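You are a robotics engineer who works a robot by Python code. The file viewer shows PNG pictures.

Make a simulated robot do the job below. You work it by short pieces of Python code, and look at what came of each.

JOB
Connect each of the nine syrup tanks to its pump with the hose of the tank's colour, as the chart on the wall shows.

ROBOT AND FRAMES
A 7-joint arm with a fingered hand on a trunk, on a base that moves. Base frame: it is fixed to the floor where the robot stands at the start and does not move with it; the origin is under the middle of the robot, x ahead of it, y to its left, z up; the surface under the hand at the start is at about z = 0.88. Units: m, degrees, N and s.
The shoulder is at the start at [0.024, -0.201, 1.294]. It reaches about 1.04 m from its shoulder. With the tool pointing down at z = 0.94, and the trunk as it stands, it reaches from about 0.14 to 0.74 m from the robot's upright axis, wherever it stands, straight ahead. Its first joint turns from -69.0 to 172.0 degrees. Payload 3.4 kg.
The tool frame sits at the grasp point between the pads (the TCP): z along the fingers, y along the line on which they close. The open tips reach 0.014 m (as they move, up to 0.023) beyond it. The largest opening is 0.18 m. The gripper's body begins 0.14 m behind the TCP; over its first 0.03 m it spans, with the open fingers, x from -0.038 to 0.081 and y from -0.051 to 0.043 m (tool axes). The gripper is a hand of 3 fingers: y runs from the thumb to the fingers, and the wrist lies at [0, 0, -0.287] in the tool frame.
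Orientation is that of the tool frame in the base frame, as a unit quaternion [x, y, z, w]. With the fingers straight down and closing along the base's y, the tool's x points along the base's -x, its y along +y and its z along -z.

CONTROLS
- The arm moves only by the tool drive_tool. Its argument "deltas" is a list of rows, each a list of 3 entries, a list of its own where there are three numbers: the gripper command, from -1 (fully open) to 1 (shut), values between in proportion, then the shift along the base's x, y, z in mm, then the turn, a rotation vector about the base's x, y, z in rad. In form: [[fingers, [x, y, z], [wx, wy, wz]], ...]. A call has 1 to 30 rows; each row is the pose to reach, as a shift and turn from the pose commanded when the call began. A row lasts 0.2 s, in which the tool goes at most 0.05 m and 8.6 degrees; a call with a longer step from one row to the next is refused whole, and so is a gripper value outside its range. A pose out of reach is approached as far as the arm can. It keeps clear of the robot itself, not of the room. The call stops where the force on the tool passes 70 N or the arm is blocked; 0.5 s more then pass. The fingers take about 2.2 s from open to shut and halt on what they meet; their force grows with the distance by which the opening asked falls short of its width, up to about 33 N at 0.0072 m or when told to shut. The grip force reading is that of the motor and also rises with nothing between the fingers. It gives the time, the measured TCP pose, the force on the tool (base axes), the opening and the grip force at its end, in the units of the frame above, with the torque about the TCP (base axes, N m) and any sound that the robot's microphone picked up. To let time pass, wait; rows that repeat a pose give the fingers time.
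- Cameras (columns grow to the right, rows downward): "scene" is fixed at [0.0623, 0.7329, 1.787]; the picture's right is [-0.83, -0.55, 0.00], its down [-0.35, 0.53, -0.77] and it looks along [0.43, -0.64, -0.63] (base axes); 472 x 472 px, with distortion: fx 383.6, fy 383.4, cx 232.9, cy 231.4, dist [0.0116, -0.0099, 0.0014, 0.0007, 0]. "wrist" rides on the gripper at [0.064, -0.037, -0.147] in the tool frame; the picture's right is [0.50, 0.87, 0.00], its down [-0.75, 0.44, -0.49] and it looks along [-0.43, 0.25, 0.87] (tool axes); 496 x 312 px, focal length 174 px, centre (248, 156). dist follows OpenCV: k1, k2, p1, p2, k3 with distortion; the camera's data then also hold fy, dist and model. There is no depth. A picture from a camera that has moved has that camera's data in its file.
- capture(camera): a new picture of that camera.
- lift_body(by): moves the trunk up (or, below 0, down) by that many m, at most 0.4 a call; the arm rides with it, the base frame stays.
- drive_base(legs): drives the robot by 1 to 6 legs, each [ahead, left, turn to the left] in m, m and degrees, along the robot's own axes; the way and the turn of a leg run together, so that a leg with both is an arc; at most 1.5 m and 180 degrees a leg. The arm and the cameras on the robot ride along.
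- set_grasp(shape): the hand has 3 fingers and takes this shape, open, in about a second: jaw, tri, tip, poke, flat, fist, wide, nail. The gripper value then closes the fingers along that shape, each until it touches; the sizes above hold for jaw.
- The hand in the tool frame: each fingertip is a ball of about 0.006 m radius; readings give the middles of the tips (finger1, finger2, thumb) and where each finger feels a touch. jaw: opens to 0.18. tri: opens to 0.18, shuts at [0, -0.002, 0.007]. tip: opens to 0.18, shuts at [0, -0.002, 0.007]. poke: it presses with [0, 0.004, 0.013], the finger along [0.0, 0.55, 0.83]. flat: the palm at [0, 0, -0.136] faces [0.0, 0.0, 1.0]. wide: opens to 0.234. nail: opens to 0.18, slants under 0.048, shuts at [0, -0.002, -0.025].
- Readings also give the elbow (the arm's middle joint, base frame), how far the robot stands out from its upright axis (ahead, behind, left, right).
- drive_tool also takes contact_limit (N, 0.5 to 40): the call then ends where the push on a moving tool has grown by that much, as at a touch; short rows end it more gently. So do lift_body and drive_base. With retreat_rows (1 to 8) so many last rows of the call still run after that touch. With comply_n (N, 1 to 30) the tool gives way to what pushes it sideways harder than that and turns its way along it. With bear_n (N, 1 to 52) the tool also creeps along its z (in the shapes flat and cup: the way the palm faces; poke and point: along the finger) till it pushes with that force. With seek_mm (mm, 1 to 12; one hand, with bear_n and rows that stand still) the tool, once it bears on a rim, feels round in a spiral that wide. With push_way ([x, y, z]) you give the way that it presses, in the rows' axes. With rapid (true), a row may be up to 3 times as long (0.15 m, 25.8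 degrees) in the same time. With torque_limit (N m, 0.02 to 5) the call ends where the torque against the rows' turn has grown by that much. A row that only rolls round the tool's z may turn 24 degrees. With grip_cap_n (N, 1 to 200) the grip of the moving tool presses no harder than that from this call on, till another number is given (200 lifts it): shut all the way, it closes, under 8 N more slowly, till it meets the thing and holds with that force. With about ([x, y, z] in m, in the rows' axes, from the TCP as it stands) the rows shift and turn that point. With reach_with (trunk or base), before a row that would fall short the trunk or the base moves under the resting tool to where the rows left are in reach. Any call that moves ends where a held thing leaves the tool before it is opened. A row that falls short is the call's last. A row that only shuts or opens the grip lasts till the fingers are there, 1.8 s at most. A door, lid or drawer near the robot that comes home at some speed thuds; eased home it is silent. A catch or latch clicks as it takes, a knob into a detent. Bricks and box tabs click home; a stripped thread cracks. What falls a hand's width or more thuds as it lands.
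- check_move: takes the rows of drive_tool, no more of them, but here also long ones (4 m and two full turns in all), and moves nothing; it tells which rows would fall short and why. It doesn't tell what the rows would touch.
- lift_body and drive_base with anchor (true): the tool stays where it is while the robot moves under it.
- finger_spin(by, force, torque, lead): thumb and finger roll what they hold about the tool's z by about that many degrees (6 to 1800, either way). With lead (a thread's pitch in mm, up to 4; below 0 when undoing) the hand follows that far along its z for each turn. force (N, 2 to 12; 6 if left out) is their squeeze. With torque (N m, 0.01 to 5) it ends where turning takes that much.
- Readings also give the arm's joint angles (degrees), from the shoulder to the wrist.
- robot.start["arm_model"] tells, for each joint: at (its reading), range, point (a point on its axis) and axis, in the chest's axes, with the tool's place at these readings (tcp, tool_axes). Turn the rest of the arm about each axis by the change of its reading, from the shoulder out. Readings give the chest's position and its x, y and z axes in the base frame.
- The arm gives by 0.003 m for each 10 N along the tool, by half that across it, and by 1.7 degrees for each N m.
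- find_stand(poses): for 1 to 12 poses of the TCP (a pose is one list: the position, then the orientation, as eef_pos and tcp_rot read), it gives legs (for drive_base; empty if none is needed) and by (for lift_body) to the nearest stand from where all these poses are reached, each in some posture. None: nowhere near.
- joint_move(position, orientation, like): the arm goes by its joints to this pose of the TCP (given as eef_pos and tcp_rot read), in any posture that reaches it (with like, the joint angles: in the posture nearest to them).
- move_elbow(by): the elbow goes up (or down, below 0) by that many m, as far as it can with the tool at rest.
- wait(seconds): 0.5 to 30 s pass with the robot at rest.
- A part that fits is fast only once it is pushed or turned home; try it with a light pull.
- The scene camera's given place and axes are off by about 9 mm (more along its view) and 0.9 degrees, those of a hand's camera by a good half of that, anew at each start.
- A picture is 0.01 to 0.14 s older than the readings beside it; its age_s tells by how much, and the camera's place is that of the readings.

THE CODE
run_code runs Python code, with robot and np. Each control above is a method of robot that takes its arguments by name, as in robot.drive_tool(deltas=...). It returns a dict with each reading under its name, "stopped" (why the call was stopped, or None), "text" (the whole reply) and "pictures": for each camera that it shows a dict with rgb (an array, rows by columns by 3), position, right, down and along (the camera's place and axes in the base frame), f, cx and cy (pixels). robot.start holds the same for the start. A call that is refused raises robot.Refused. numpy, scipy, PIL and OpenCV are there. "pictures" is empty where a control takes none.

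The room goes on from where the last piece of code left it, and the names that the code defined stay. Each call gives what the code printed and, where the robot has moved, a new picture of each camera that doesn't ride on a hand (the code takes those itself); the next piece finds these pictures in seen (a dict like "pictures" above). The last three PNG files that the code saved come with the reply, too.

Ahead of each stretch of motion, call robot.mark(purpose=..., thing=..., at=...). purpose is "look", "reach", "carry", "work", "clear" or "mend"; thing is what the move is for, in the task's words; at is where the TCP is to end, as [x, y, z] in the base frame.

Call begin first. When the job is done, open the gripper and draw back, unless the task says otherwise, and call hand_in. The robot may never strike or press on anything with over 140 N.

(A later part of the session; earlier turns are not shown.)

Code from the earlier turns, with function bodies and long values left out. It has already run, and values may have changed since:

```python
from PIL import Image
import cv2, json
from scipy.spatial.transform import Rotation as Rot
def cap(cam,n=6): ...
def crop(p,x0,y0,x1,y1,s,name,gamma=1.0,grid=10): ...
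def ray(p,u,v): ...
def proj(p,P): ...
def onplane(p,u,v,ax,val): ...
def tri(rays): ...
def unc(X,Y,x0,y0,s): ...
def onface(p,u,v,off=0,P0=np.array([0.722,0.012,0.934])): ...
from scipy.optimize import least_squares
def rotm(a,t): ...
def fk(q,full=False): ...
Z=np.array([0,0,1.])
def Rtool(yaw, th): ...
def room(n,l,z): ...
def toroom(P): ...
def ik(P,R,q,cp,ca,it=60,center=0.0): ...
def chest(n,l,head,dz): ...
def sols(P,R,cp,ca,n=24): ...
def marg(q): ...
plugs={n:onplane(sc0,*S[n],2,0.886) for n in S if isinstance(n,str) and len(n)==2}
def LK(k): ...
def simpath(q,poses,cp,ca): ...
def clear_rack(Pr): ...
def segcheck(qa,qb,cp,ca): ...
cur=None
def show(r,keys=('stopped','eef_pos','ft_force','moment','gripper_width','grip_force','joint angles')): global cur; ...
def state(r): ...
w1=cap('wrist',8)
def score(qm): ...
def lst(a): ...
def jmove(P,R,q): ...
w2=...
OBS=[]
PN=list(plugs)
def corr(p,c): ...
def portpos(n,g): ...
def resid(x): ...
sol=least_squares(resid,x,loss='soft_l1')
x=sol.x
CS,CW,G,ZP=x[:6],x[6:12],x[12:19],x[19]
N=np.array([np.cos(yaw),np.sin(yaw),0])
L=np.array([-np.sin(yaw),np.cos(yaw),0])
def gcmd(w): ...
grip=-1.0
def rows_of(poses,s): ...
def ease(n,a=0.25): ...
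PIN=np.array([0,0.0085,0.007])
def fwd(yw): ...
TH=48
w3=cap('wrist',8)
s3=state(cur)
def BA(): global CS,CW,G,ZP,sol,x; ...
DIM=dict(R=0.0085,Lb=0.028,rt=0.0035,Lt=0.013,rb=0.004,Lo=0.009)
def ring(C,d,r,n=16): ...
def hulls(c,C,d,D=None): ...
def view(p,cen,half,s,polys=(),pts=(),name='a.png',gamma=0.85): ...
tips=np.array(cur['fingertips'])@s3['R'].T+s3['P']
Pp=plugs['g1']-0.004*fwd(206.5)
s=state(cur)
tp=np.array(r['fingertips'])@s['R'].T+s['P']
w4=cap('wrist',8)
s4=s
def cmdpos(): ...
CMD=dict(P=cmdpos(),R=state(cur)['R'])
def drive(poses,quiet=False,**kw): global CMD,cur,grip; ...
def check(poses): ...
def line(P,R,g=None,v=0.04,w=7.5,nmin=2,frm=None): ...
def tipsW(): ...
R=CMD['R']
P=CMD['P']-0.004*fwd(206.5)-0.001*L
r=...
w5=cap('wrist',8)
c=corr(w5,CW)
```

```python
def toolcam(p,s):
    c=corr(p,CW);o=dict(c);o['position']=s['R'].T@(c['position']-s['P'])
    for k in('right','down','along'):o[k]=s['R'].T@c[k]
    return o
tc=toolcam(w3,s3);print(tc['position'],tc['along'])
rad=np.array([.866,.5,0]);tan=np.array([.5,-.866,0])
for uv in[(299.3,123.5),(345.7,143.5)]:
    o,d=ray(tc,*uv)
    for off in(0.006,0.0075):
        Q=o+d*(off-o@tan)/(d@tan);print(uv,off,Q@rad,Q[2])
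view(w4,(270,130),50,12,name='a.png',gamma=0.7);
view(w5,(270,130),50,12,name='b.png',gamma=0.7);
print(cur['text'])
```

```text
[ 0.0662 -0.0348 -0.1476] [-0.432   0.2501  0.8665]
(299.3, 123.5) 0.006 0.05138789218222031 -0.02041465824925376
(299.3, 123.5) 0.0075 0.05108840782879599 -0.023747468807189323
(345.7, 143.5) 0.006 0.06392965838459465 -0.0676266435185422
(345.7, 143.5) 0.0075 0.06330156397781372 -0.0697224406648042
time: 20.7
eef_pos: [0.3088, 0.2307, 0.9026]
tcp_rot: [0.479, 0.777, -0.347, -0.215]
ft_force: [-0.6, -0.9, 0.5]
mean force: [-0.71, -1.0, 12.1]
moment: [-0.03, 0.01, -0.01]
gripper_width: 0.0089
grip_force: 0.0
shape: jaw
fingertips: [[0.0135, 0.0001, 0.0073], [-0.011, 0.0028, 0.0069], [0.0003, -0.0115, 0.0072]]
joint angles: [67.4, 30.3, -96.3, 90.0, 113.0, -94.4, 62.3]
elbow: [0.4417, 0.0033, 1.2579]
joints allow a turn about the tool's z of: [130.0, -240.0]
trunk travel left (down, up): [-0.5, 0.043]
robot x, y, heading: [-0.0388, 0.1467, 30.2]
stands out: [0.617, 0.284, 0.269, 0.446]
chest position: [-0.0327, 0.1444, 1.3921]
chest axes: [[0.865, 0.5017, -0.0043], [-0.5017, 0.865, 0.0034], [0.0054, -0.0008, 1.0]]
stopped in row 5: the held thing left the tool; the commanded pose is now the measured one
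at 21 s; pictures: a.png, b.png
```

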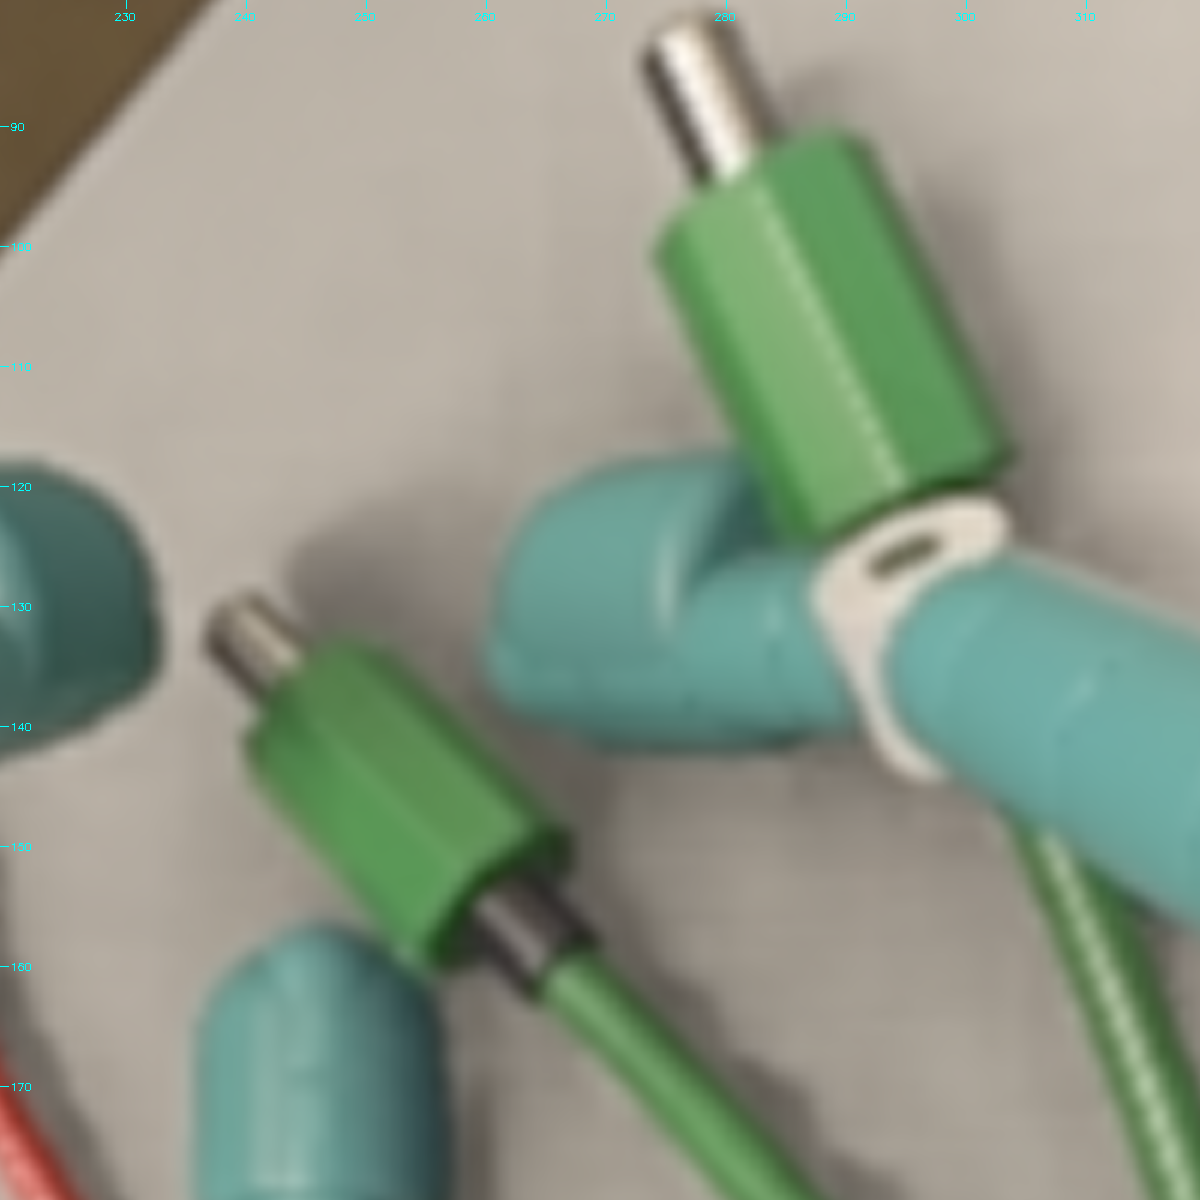

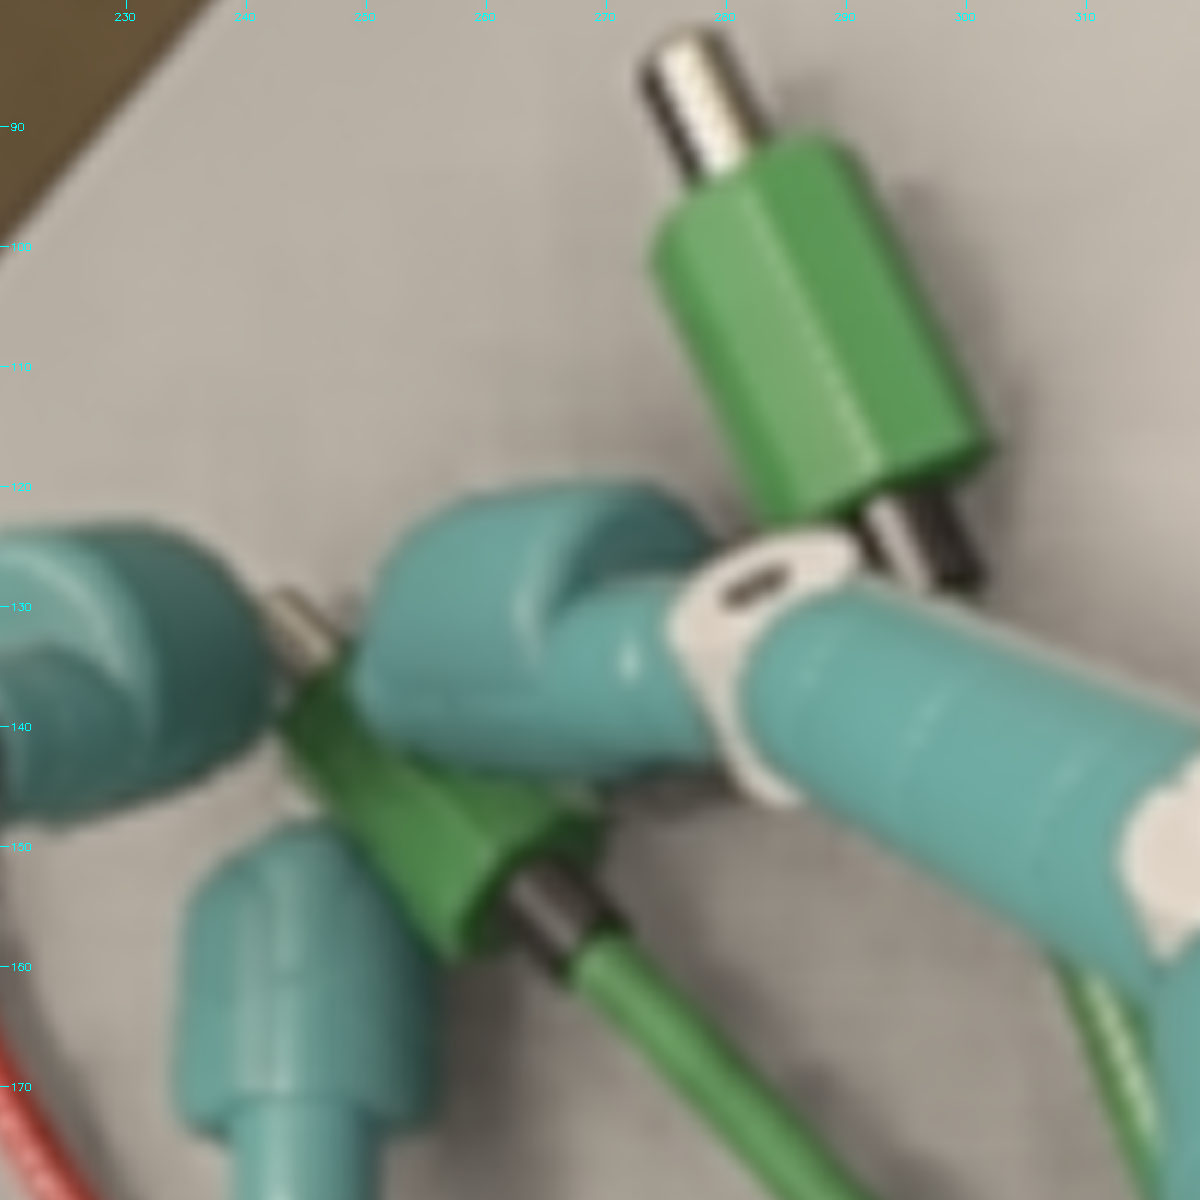

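```python
from scipy.ndimage import map_coordinates
def samp(p,uv):
    uv=np.asarray(uv);return np.stack([map_coordinates(p['rgb'][:,:,k],[uv[...,1],uv[...,0]],order=1,mode='nearest') for k in range(3)],-1)
def hexv(C,d,Rr,Lb,roll=0):
    a=np.cross(Z,d);a/=np.linalg.norm(a);b=np.cross(d,a);t=np.arange(6)*np.pi/3+roll
    o=Rr*(np.outer(np.cos(t),a)+np.outer(np.sin(t),b));return np.vstack([C+d*Lb/2+o,C-d*Lb/2+o])
def hull2(uv):
    return uv[cv2.convexHull(uv.astype(np.float32),returnPoints=False)[:,0]]
def sdist(h,pts):
    e=np.roll(h,-1,0)-h;n=np.stack([e[:,1],-e[:,0]],1);n/=np.linalg.norm(n,axis=1)[:,None]+1e-12
    n*=np.sign(((h-h.mean(0))*n).sum(1))[:,None]
    return (pts@n.T-(h*n).sum(1)).max(1)
def outline(h,step=1.0):
    P=[];Nn=[];c=h.mean(0)
    for a,b in zip(h,np.roll(h,-1,0)):
        l=np.linalg.norm(b-a)
        if l<0.5: continue
        n=np.array([b[1]-a[1],a[0]-b[0]])/l;n*=np.sign((a-c)@n);k=max(1,int(l/step))
        for t in (np.arange(k)+0.5)/k: P.append(a+(b-a)*t);Nn.append(n)
    return np.array(P),np.array(Nn)
def chroma(c):
    c=np.asarray(c,float);s=c.sum(-1,keepdims=True)+30;return (c-c.mean(-1,keepdims=True))/s
def edgepts(p,h,col,excl=(),rad=2.5):
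    P,Nn=outline(h);out=[];ts=np.arange(-rad-1.5,rad+2.01,0.25)
    bg=np.array([0.02,0.0,-0.02]);u=chroma(col)-bg;ul=np.linalg.norm(u);u/=ul
    for a,n in zip(P,Nn):
        if not(3<a[0]<p['rgb'].shape[1]-4 and 3<a[1]<p['rgb'].shape[0]-4): continue
        if any(sdist(e,a[None])[0]<1.0 for e in excl): continue
        v=samp(p,a+np.outer(ts,n));ch=chroma(v)-bg;f=ch@u/ul;g=np.linalg.norm(ch-np.outer(ch@u,u),axis=1)/ul
        k=np.where((f[:-1]>0.45)&(f[1:]<=0.45))[0];k=k[(k>=6)&(k<len(ts)-9)]
        if len(k)==0: continue
        k=k[np.argmin(np.abs(ts[k]))];i,o=k-6,k+8
        if f[i]<0.5 or g[i]>0.45*max(f[i],1) or np.linalg.norm(ch[o])>max(0.03,0.3*ul) or v[o].mean()<55: continue
        w=v[i]-v[o];s=(v[i:o+1]-v[o])@w/(w@w);j=np.where((s[:-1]>0.5)&(s[1:]<=0.5))[0][-1]
        out.append(a+n*(ts[i+j]+0.25*(s[j]-0.5)/(s[j]-s[j+1])))
    return np.array(out).reshape(-1,2)
PYW=dict(g1=206.5,g2=181,r1=191,r2=191,p1=189,p2=189,m2=206.6,m1=206,b1=192,b2=192,c1=184,c2=184)
EV=[(w2,'m2'),(w2,'g1'),(w2,'g2'),(w2,'r1'),(w2,'r2'),(w3,'g1'),(w3,'g2'),(w3,'r1'),(w3,'r2'),(w4,'g1'),(w4,'g2'),(w4,'r1'),(w4,'r2'),(w5,'g2'),(w5,'r1'),(w2,'b1'),(w2,'b2'),(w3,'b1'),(w3,'b2'),(w4,'b1'),(w4,'b2'),(w1,'r1'),(w1,'r2'),(w1,'g1'),(w1,'g2')]
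COL={'g':[75,140,70],'r':[205,60,48],'m':[70,150,140],'b':[55,85,150],'p':[225,140,150],'c':[130,85,55],'y':[225,185,60],'o':[215,110,45],'v':[105,55,130]}
YN=list(PYW)
xx=np.r_[x,0.008,0.026,[PYW[n] for n in YN]]
def geo(xx,n):
    i=PN.index(n);return np.r_[xx[20+2*i:22+2*i],xx[19]],fwd(xx[len(x)+2+YN.index(n)])
for it in range(3):
    ED=[]
    for p,n in EV:
        c=corr(p,xx[6:12]);C,d=geo(xx,n);h=hull2(proj(c,hexv(C,d,xx[len(x)],xx[len(x)+1])))
        e=edgepts(p,h,COL[n[0]],hulls(c,C,d)[1:]);ED.append(e)
    def res2(xx):
        out=[resid(xx[:len(x)])];cs={}
        for (p,n),e in zip(EV,ED):
            if len(e)==0: continue
            if id(p) not in cs: cs[id(p)]=corr(p,xx[6:12])
            C,d=geo(xx,n);out.append(sdist(hull2(proj(cs[id(p)],hexv(C,d,xx[len(x)],xx[len(x)+1]))),e)/0.6)
        out.append((xx[len(x)+2:]-[PYW[n] for n in YN])/4)
        return np.concatenate(out)
    so=least_squares(res2,xx,loss='soft_l1',x_scale='jac',max_nfev=15);xx=so.x
sd=np.sqrt(np.diag(np.linalg.inv(so.jac.T@so.jac)))
print([len(e) for e in ED],np.sqrt(np.mean(so.fun**2)))
print('CW',xx[6:12],sd[6:12]);print('G',xx[12:19],'zp',xx[19],sd[19],'dims',xx[len(x):len(x)+2],dict(zip(YN,xx[len(x)+2:].round(1))))
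ims=[]
for k in (0,6,8,9,10,13):
    p,n=EV[k];c=corr(p,xx[6:12]);C,d=geo(xx,n);h=hull2(proj(c,hexv(C,d,xx[len(x)],xx[len(x)+1])))
    ims.append(view(p,h.mean(0),25,9,[h]+hulls(c,C,d)[1:],ED[k][::2],None))
Image.fromarray(np.vstack([np.hstack(ims[:3]),np.hstack(ims[3:])])).save('a.png')
```

```text
[47, 27, 25, 22, 22, 29, 24, 36, 37, 48, 61, 41, 30, 70, 29, 20, 21, 14, 18, 0, 0, 17, 15, 11, 11] 0.9189118221487573
CW [-0.0058  0.0027 -0.0198  0.0027 -0.0019  0.0009] [0.0011 0.0011 0.0014 0.0014 0.0009 0.0016]
G [ 0.7111  0.017   0.1557  0.0897  0.9357  1.1165 -0.0012] zp 0.8836907543913801 0.0017265687989050271 dims [0.009  0.0254] {'g1': np.float64(208.0), 'g2': np.float64(185.8), 'r1': np.float64(198.4), 'r2': np.float64(196.6), 'p1': np.float64(189.0), 'p2': np.float64(189.0), 'm2': np.float64(206.1), 'm1': np.float64(206.0), 'b1': np.float64(191.7), 'b2': np.float64(192.8), 'c1': np.float64(184.0), 'c2': np.float64(184.0)}
at 21 s; pictures: a.png
```

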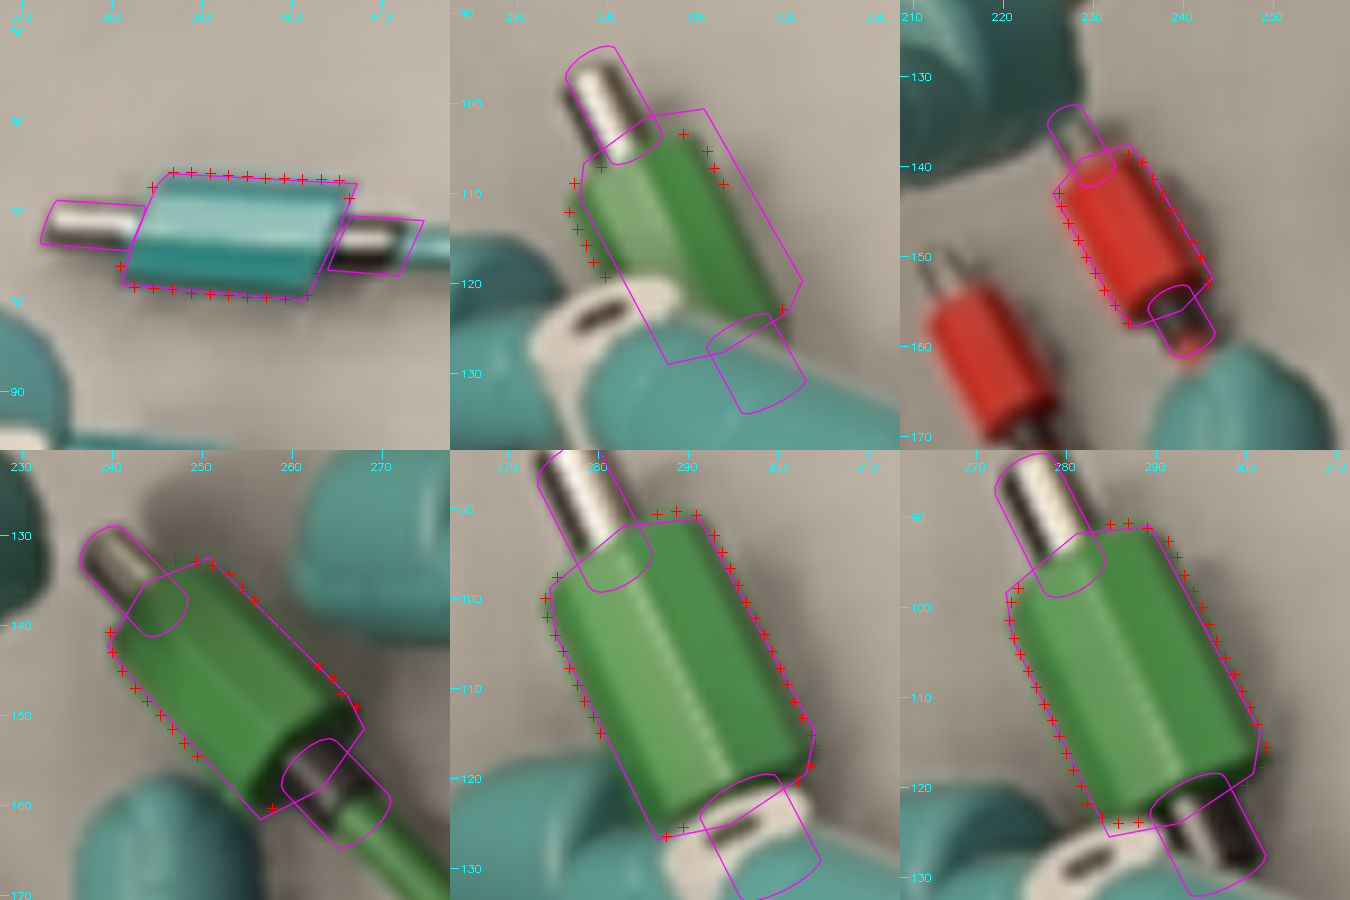

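```python
def hexv(C,d,Rr,Lb,n=12):
    a=np.cross(Z,d);a/=np.linalg.norm(a);b=np.cross(d,a);t=np.arange(n)*2*np.pi/n
    o=Rr*(np.outer(np.cos(t),a)+np.outer(np.sin(t),b));return np.vstack([C+d*Lb/2+o,C-d*Lb/2+o])
EV=[e for e in EV if not(e[1]=='g2' and (e[0] is w4 or e[0] is w5))]
xx[len(x)]=0.008
for it in range(3):
    ED=[]
    for p,n in EV:
        c=corr(p,xx[6:12]);C,d=geo(xx,n);h=hull2(proj(c,hexv(C,d,xx[len(x)],xx[len(x)+1])))
        e=edgepts(p,h,COL[n[0]],hulls(c,C,d)[1:]);ED.append(e)
    so=least_squares(res2,xx,loss='soft_l1',x_scale='jac',max_nfev=15);xx=so.x
sd=np.sqrt(np.diag(np.linalg.inv(so.jac.T@so.jac)))
print([len(e) for e in ED],np.sqrt(np.mean(so.fun**2)))
print('CW',xx[6:12],sd[6:12]);print('G',xx[12:19],'zp',xx[19],sd[19],'dims',xx[len(x):len(x)+2],dict(zip(YN,xx[len(x)+2:].round(1))))
ims=[]
for k in (0,6,8,9,10,5):
    p,n=EV[k];c=corr(p,xx[6:12]);C,d=geo(xx,n);h=hull2(proj(c,hexv(C,d,xx[len(x)],xx[len(x)+1])))
    ims.append(view(p,h.mean(0),25,9,[h]+hulls(c,C,d)[1:],ED[k][::2],None))
Image.fromarray(np.vstack([np.hstack(ims[:3]),np.hstack(ims[3:])])).save('a.png')
x=xx[:len(x)].copy();CS,CW,G,ZP=x[:6],x[6:12],x[12:19],x[19]
for i,n in enumerate(PN): plugs[n]=np.r_[x[20+2*i:22+2*i],ZP]
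print(plugs['g1'],plugs['g2'])
c=corr(w4,CW);tp=np.array([[0.0189, 0.0114, 0.0069], [-0.0191, 0.0112, 0.0071], [-0.0005, -0.0218, 0.0066]])@s4['R'].T+s4['P']
def ball(c,C,r):
    d=C-c['position'];return proj(c,ring(C,d/np.linalg.norm(d),r,24))
view(w4,(245,145),35,14,[ball(c,t,0.0062) for t in tp],name='b.png',gamma=0.7);
```

```text
[47, 29, 26, 24, 24, 30, 40, 33, 38, 46, 38, 30, 28, 20, 20, 16, 17, 0, 0, 17, 15, 12, 11] 0.5808754211165212
CW [-0.0058  0.0005 -0.018   0.0021 -0.0007 -0.0023] [0.001  0.0011 0.0014 0.0013 0.0008 0.0014]
G [ 0.7126  0.0154  0.1539  0.0898  0.9385  1.1195 -0.0012] zp 0.8863388177944638 0.0015502420920709937 dims [0.0086 0.0249] {'g1': np.float64(206.5), 'g2': np.float64(183.6), 'r1': np.float64(198.5), 'r2': np.float64(196.8), 'p1': np.float64(189.0), 'p2': np.float64(189.0), 'm2': np.float64(206.0), 'm1': np.float64(206.0), 'b1': np.float64(192.0), 'b2': np.float64(192.4), 'c1': np.float64(184.0), 'c2': np.float64(184.0)}
[0.3036 0.2269 0.8863] [0.2899 0.2736 0.8863]
at 21 s; pictures: a.png, b.png
```

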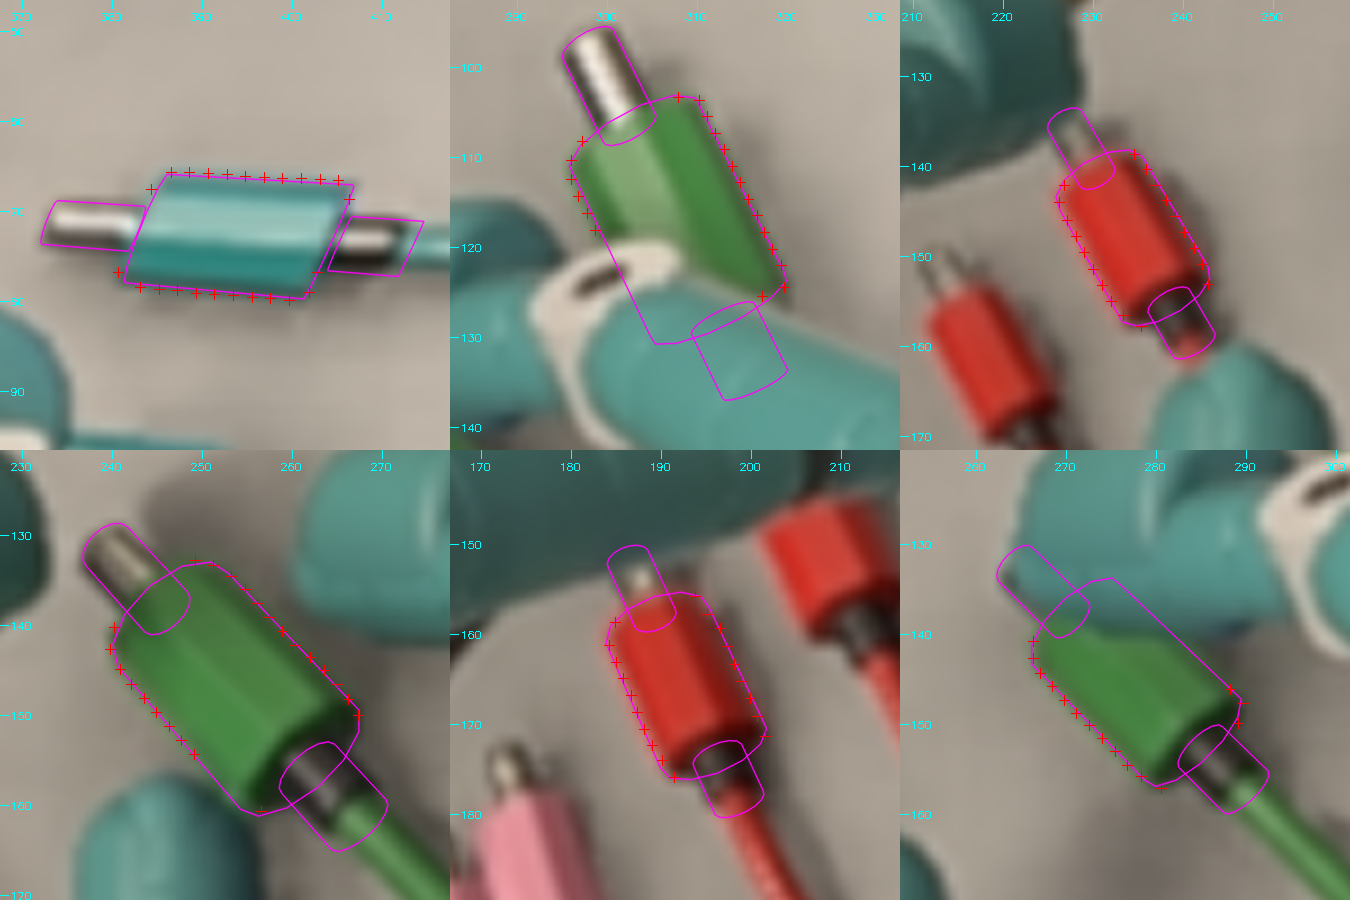

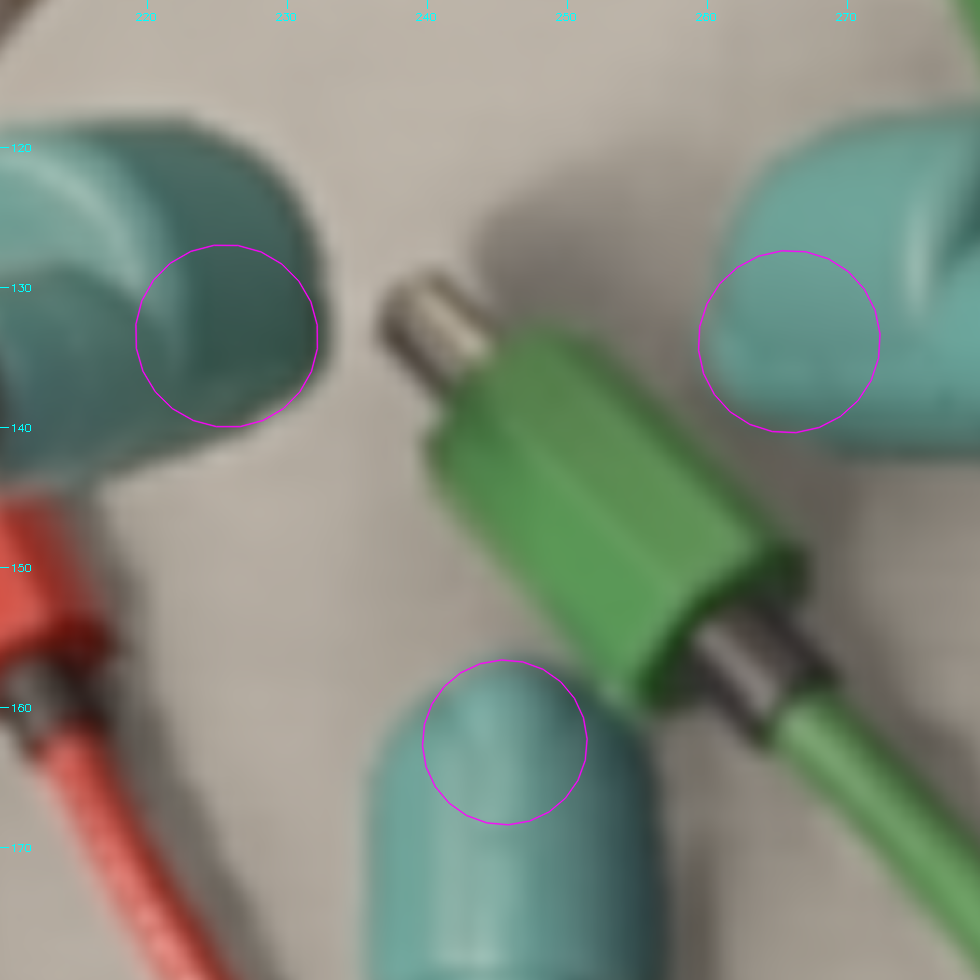

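```python
DIM=dict(R=0.0086,Lb=0.025,rt=0.0035,Lt=0.0145,rb=0.004,Lo=0.008)
def fitplug(p,col,C,yw,z=None,iters=4,rad=2.5):
    c=corr(p,CW if 'dist' not in p else CS);z=ZP if z is None else z;v=np.r_[C[:2],yw];v0=v.copy()
    H=lambda v:hull2(proj(c,hexv(np.r_[v[:2],z],fwd(v[2]),DIM['R'],DIM['Lb'])))
    for it in range(iters):
        e=edgepts(p,H(v),COL[col],hulls(c,np.r_[v[:2],z],fwd(v[2]))[1:],rad=rad if it<2 else 1.5)
        if len(e)<5: break
        so=least_squares(lambda v:np.r_[sdist(H(v),e)/0.4,(v-v0)/[0.01,0.01,15]],v,loss='soft_l1',x_scale=[0.001,0.001,2]);v=so.x
    C=np.r_[v[:2],z]
    im=view(p,H(v).mean(0),30,9,[H(v)]+hulls(c,C,fwd(v[2]))[1:],e[::2],None)
    return C,v[2],len(e),im
def save(ims,name='a.png'): Image.fromarray(np.hstack(ims)).save(name)
a=fitplug(w5,'g',plugs['g2'],184);b=fitplug(w5,'g',plugs['g1']+[-0.001,0.002,0],206.5);print(a[:3],b[:3]);save([a[3],b[3]])
def fingerpts(w,P,R):
    rt=0.0065+w/2;out=[]
    for sx in(1,-1):
        rad=np.array([.866*sx,.5,0]);k=[rad*rt+[0,0,.007],rad*(rt+0.0255)+[0,0,-0.021],rad*(0.056+0.3*rt)+[0,0,-0.068]]
        out.append(np.vstack([np.linspace(k[0],k[1],20),np.linspace(k[1],k[2],20)])@R.T+P)
    return np.vstack(out)
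def plugdist(Q,C,yw):
    d=fwd(yw);a=(Q-C)@d;rr=np.linalg.norm(Q-C-np.outer(a,d),axis=1);o=[]
    for lo,hi,r in((-0.0125,0.0125,0.0086),(-0.0205,-0.0125,0.004),(0.0125,0.027,0.0035)):
        o.append(np.hypot(np.maximum(np.maximum(lo-a,a-hi),0),np.maximum(rr-r,0)).min()-0.0063)
    return np.array(o)
ZT=0.878
def grasp_pose(C,yw,th,w,back=0.006,zc=None):
    R=Rtool(yw,th);rt=0.0065+w/2
    P=C-back*fwd(yw)-R@np.array([0,0.0086,0.007]);P[2]=(ZT+0.006 if zc is None else zc)-(R@np.array([0,rt/2,0.007]))[2]
    return P,R
for th in(48,44,40,36):
    for w in(0.028,0.022):
        P,R=grasp_pose(b[0],b[1],th,w);print(th,w,(plugdist(fingerpts(w,P,R),a[0],a[1])*1000).round(1))
```

```text
(array([0.2886, 0.2764, 0.8863]), np.float64(183.76565154436778), 67) (array([0.3027, 0.2285, 0.8863]), np.float64(197.04328156055735), 8)
48 0.028 [ 8.3  5.5 30.8]
48 0.022 [ 9.8  7.1 32.3]
44 0.028 [ 8.3  5.6 30.8]
44 0.022 [ 9.7  7.2 32.2]
40 0.028 [ 8.2  5.8 30.8]
40 0.022 [ 9.6  7.4 32.1]
36 0.028 [ 8.1  6.  30.7]
36 0.022 [ 9.5  7.6 32. ]
at 21 s; pictures: a.png
```

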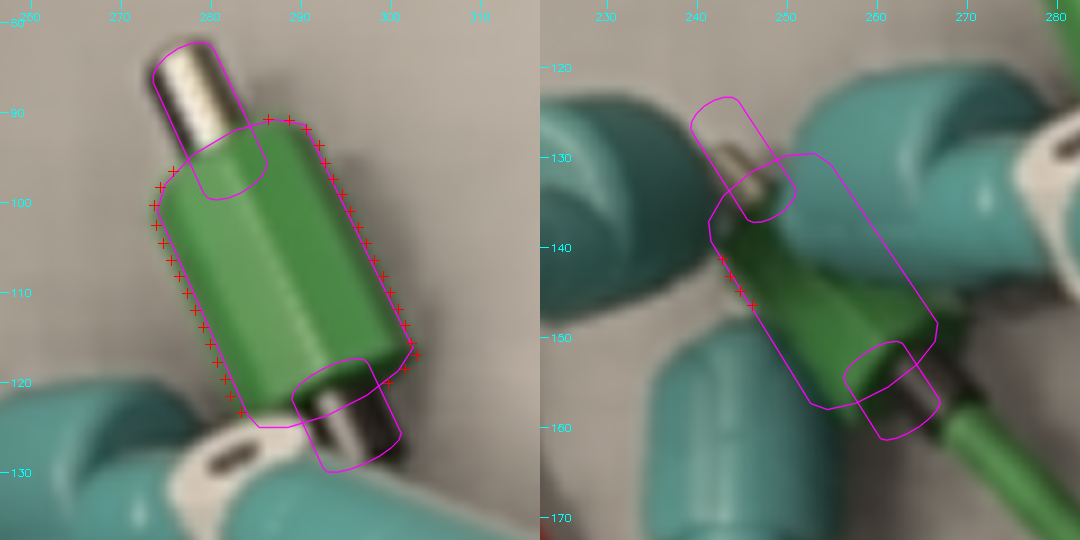

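```python
robot.mark(purpose='mend',thing='green lime hose plug',at=lst(CMD['P']-0.006*Z))
R=Rtool(206.5,TH);g2n=a
r=drive([(CMD['P']+0.0005*Z,R,gcmd(0.029))]*3)
print(r['fingertips'],tipsW())
w6=cap('wrist',6);b=fitplug(w6,'g',plugs['g1']+[0.0,0.002,0],206.5);print(b[:3]);save([b[3]])
P,R=grasp_pose(b[0],b[1],TH,0.029);print(P,CMD['P'],plugdist(fingerpts(0.029,P,R),a[0],a[1])*1000)
```

```text
{'stopped': None, 'eef_pos': [0.3094, 0.2309, 0.9045], 'ft_force': [0.1, -0.8, -0.3], 'moment': [0.01, -0.01, 0.02], 'gripper_width': 0.0281, 'grip_force': 0.1, 'joint angles': [67.5, 30.4, -96.2, 90.2, 113.1, -94.4, 62.4]} room [0.3411 0.1809 0.9045] elbow [ 0.44 -0.07  1.26]
   err mm [-0.4  0.3  1.4] [0.  0.2 0.2]
[[0.0194, 0.0101, 0.0081], [-0.0179, 0.0099, 0.0068], [0.0003, -0.0211, 0.0075]] [[0.3013 0.2486 0.8916]
 [0.3188 0.2156 0.8926]
 [0.2917 0.2223 0.9152]]
(array([0.3061, 0.2297, 0.8863]), np.float64(206.36279469694495), 31)
[0.3109 0.2321 0.8965] [0.3098 0.2306 0.9031] [ 5.061   0.9574 29.1398]
at 22 s; pictures: scene, a.png
```

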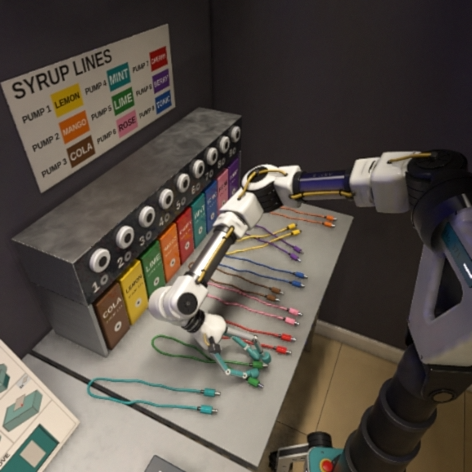

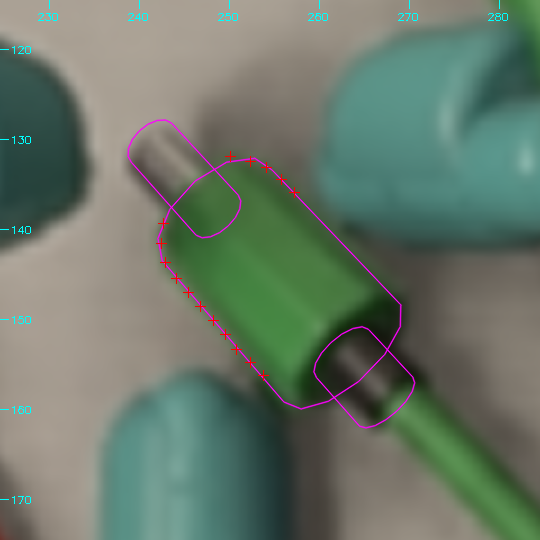

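```python
P1=P-0.0015*L
r=drive([(P1+dz*Z,R,grip) for dz in (0.003,0.001,-0.001,-0.003,-0.005,-0.006)],contact_limit=4)
print(r['fingertips'],tipsW(),r.get('mean force'))
w7=cap('wrist',6);b=fitplug(w7,'g',b[0],206.5);print(b[:3]);save([b[3]])
```

```text
{'stopped': "stopped in row 5: the force on the tool changed by as much as was asked; the commanded pose now lies on the row's line, as far along as the tool got", 'eef_pos': [0.3103, 0.2306, 0.8992], 'ft_force': [0.0, 0.0, 3.4], 'moment': [-0.03, 0.0, -0.04], 'gripper_width': 0.0276, 'grip_force': 0.0, 'joint angles': [67.0, 30.0, -96.2, 89.1, 112.7, -94.4, 61.8]} room [0.3419 0.1804 0.8992] elbow [ 0.43 -0.06  1.25]
    touch [[0.0154, 0.0135, 0.0138], [-0.0161, 0.0132, 0.014], None]
   err mm [ 0.5 -0.2  1.1] [0.1 0.2 0.2]
[[0.0171, 0.0104, 0.0064], [-0.0179, 0.0099, 0.0068], [0.0003, -0.0211, 0.0075]] [[0.3046 0.2469 0.8873]
 [0.3197 0.2153 0.8872]
 [0.2926 0.222  0.9099]] None
(array([0.3041, 0.2294, 0.8863]), np.float64(208.63254015784125), 32)
at 24 s; pictures: scene, a.png
```

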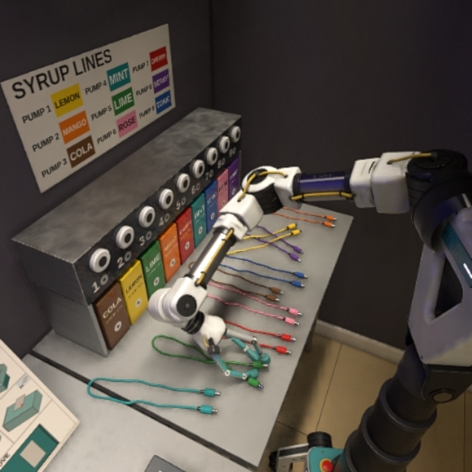

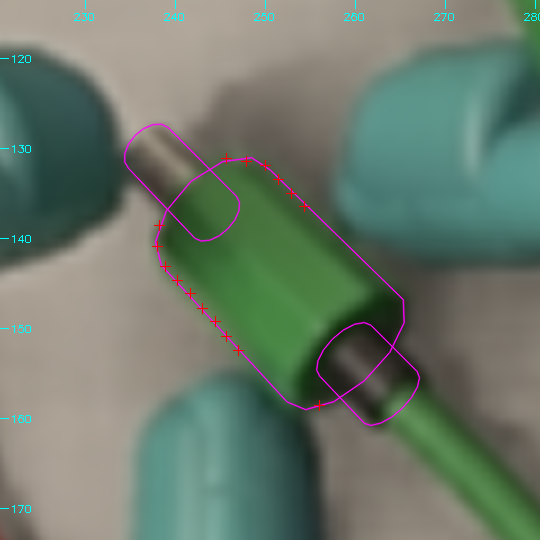

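```python
ZT=0.880
def rep():
    print('   tips',cur['fingertips'],'W',tipsW()[:,2].round(4),'meanF',cur.get('mean force'))
P=CMD['P'].copy()
r=drive([(P-0.001*Z,R,gcmd(0.020)),(P-0.002*Z,R,gcmd(0.020)),(P-0.002*Z,R,gcmd(0.020))],grip_cap_n=12);rep()
w8=cap('wrist',4);i1=view(w8,(250,145),30,10,name=None,gamma=0.7)
r=drive([(P-0.002*Z,R,gcmd(0.013))]*3);rep()
w9=cap('wrist',4);i2=view(w9,(250,145),30,10,name=None,gamma=0.7)
save([i1,i2])
```

```text
{'stopped': None, 'eef_pos': [0.3102, 0.232, 0.8974], 'ft_force': [1.0, -0.1, 2.3], 'moment': [-0.04, 0.02, -0.04], 'gripper_width': 0.0189, 'grip_force': 4.9, 'joint angles': [66.8, 29.9, -96.2, 88.9, 112.5, -94.3, 61.6]} room [0.342  0.1818 0.8974] elbow [ 0.44 -0.07  1.25]
    touch [[0.0083, 0.0053, 0.0058], [-0.0095, 0.0045, 0.0061], [-0.0005, -0.0063, 0.0067]]
   err mm [0.4 1.2 1.3] [0.  0.2 0.3]
   tips [[0.0121, 0.0052, 0.0062], [-0.0125, 0.0049, 0.0065], [-0.0002, -0.0101, 0.0046]] W [0.8894 0.8894 0.9019] meanF None
{'stopped': None, 'eef_pos': [0.3099, 0.2319, 0.8976], 'ft_force': [0.0, 0.0, 2.4], 'moment': [0.0, 0.04, -0.02], 'gripper_width': 0.0175, 'grip_force': 12.1, 'joint angles': [66.8, 29.8, -96.2, 88.9, 112.6, -94.4, 61.6]} room [0.3417 0.1818 0.8976] elbow [ 0.44 -0.06  1.25]
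    touch [[0.0075, 0.005, 0.0056], [-0.0078, 0.0036, 0.0059], [0.0003, -0.0073, 0.0078]]
   err mm [0.1 1.1 1.5] [0.1 0.3 0.2]
   tips [[0.0121, 0.0052, 0.0062], [-0.0125, 0.0034, 0.0056], [-0.0003, -0.009, 0.0051]] W [0.8896 0.8913 0.9009] meanF [0.58, 0.19, 2.31]
at 26 s; pictures: scene, a.png
```

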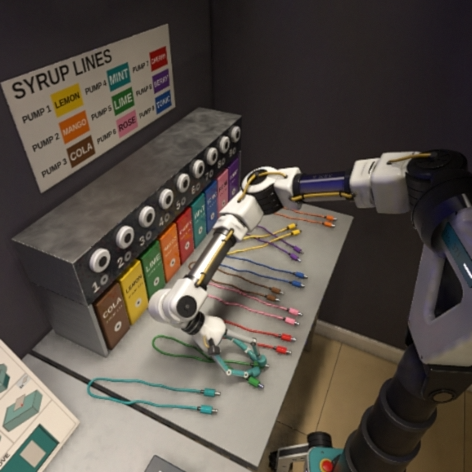

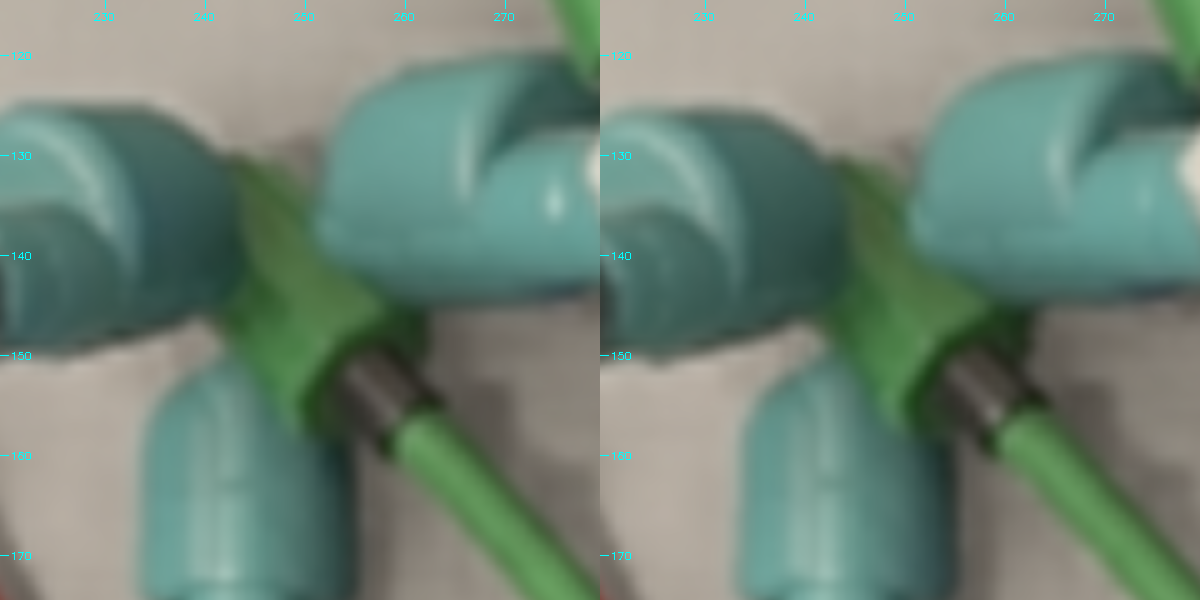

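```python
robot.mark(purpose='carry',thing='green lime hose plug',at=lst(portpos('lime',G)-0.02*N))
s9=state(cur);P=CMD['P'].copy()
r=drive([(P+dz*Z,R,gcmd(0.008)) for dz in(0.002,0.006,0.014,0.024,0.034,0.04)],grip_cap_n=22);rep()
w10=cap('wrist',6);s10=state(cur);i3=view(w10,(250,145),30,10,name=None,gamma=0.7)
save([i2,i3])
sc=cap('scene',10);view(sc,(250,355),30,14,name='b.png');
```

```text
{'stopped': 'stopped in row 5: the held thing left the tool; the commanded pose is now the measured one', 'eef_pos': [0.3099, 0.2305, 0.9097], 'ft_force': [-0.2, -0.2, 0.2], 'moment': [0.01, 0.01, -0.03], 'gripper_width': 0.0065, 'grip_force': 21.3, 'joint angles': [67.5, 30.7, -95.4, 90.6, 113.1, -95.1, 62.8]} room [0.3415 0.1804 0.9097] elbow [ 0.44 -0.07  1.26]
   err mm [ 0.6 -0.3  0.5] [0.  0.2 0.3]
   tips [[0.0072, 0.0005, 0.0053], [-0.008, 0.0002, 0.0048], [0.0005, 0.0, 0.0024]] W [0.9058 0.9063 0.9081] meanF None
at 27 s; pictures: scene, a.png, b.png
```

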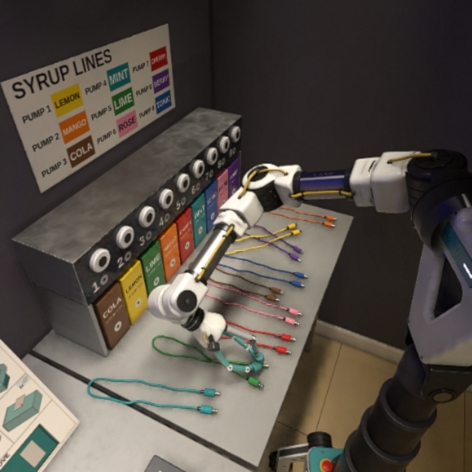

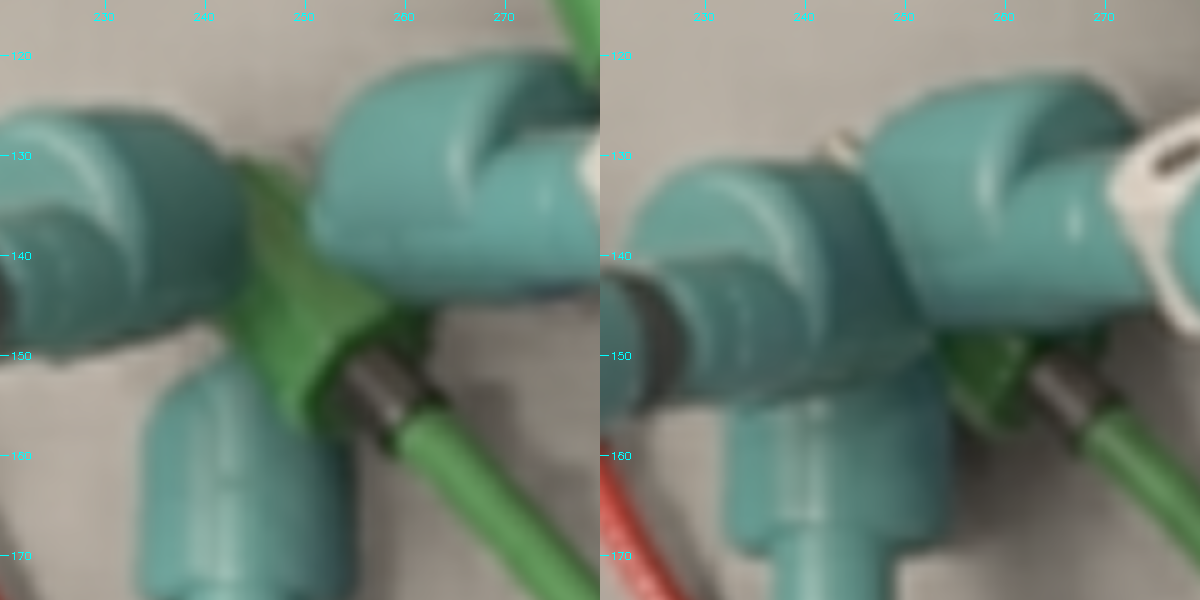

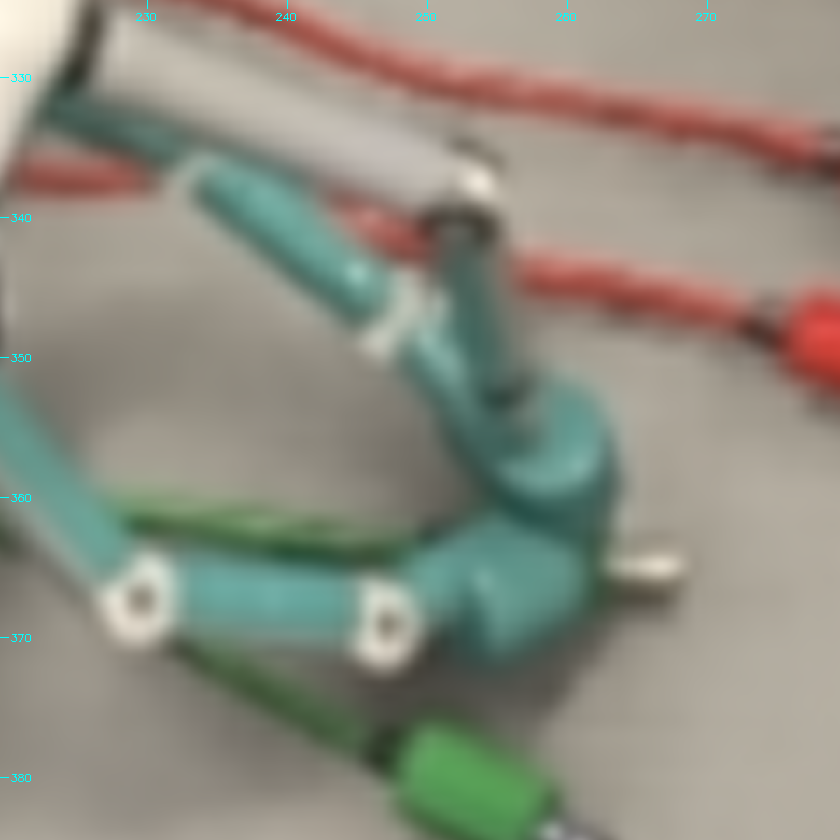

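```python
robot.mark(purpose='mend',thing='green lime hose plug',at=lst(CMD['P']+0.055*Z))
r=drive(line(CMD['P']+0.055*Z,R,gcmd(0.08),v=0.02))
r=robot.set_grasp(shape='tri');show(r);print(r['text']);grip=-1.0
w11=cap('wrist',6);s11=state(cur)
ZP=0.888
b=fitplug(w11,'g',b[0],206.5);a=fitplug(w11,'g',a[0],184);print(b[:3],a[:3]);save([b[3],a[3]])
```

```text
{'stopped': None, 'eef_pos': [0.311, 0.2301, 0.9639], 'ft_force': [0.5, 0.4, 0.1], 'moment': [0.04, -0.02, 0.03], 'gripper_width': 0.079, 'grip_force': 0.1, 'joint angles': [71.2, 33.4, -92.9, 96.4, 116.8, -97.8, 67.3]} room [0.3425 0.1798 0.9639] elbow [ 0.44 -0.09  1.28]
   err mm [ 1.7 -0.7 -0.3] [0.  0.2 0.3]
{'stopped': None, 'eef_pos': [0.3109, 0.2301, 0.9638], 'ft_force': [0.4, 0.8, -0.3], 'moment': [0.01, 0.0, -0.03], 'gripper_width': 0.1794, 'grip_force': 0.0, 'joint angles': [71.2, 33.4, -92.9, 96.4, 116.8, -97.8, 67.3]} room [0.3424 0.1798 0.9638] elbow [ 0.44 -0.09  1.28]
time: 29.8
eef_pos: [0.3109, 0.2301, 0.9638]
tcp_rot: [0.479, 0.777, -0.347, -0.215]
ft_force: [0.4, 0.8, -0.3]
moment: [0.01, 0.0, -0.03]
gripper_width: 0.1794
grip_force: 0.0
shape: tri
fingertips: [[0.0839, 0.0475, 0.0079], [-0.0827, 0.0476, 0.0085], [-0.0006, -0.0964, 0.0068]]
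joint angles: [71.2, 33.4, -92.9, 96.4, 116.8, -97.8, 67.3]
elbow: [0.4485, -0.0185, 1.2809]
trunk travel left (down, up): [-0.499, 0.043]
robot x, y, heading: [-0.0387, 0.1468, 30.2]
stands out: [0.617, 0.284, 0.269, 0.461]
chest position: [-0.0325, 0.1444, 1.3923]
chest axes: [[0.8651, 0.5016, -0.0042], [-0.5016, 0.8651, 0.0036], [0.0055, -0.001, 1.0]]
(array([0.3047, 0.2287, 0.888 ]), np.float64(209.3270578940057), 47) (array([0.2885, 0.2758, 0.888 ]), np.float64(183.9532992113212), 54)
at 30 s; pictures: scene, a.png
```

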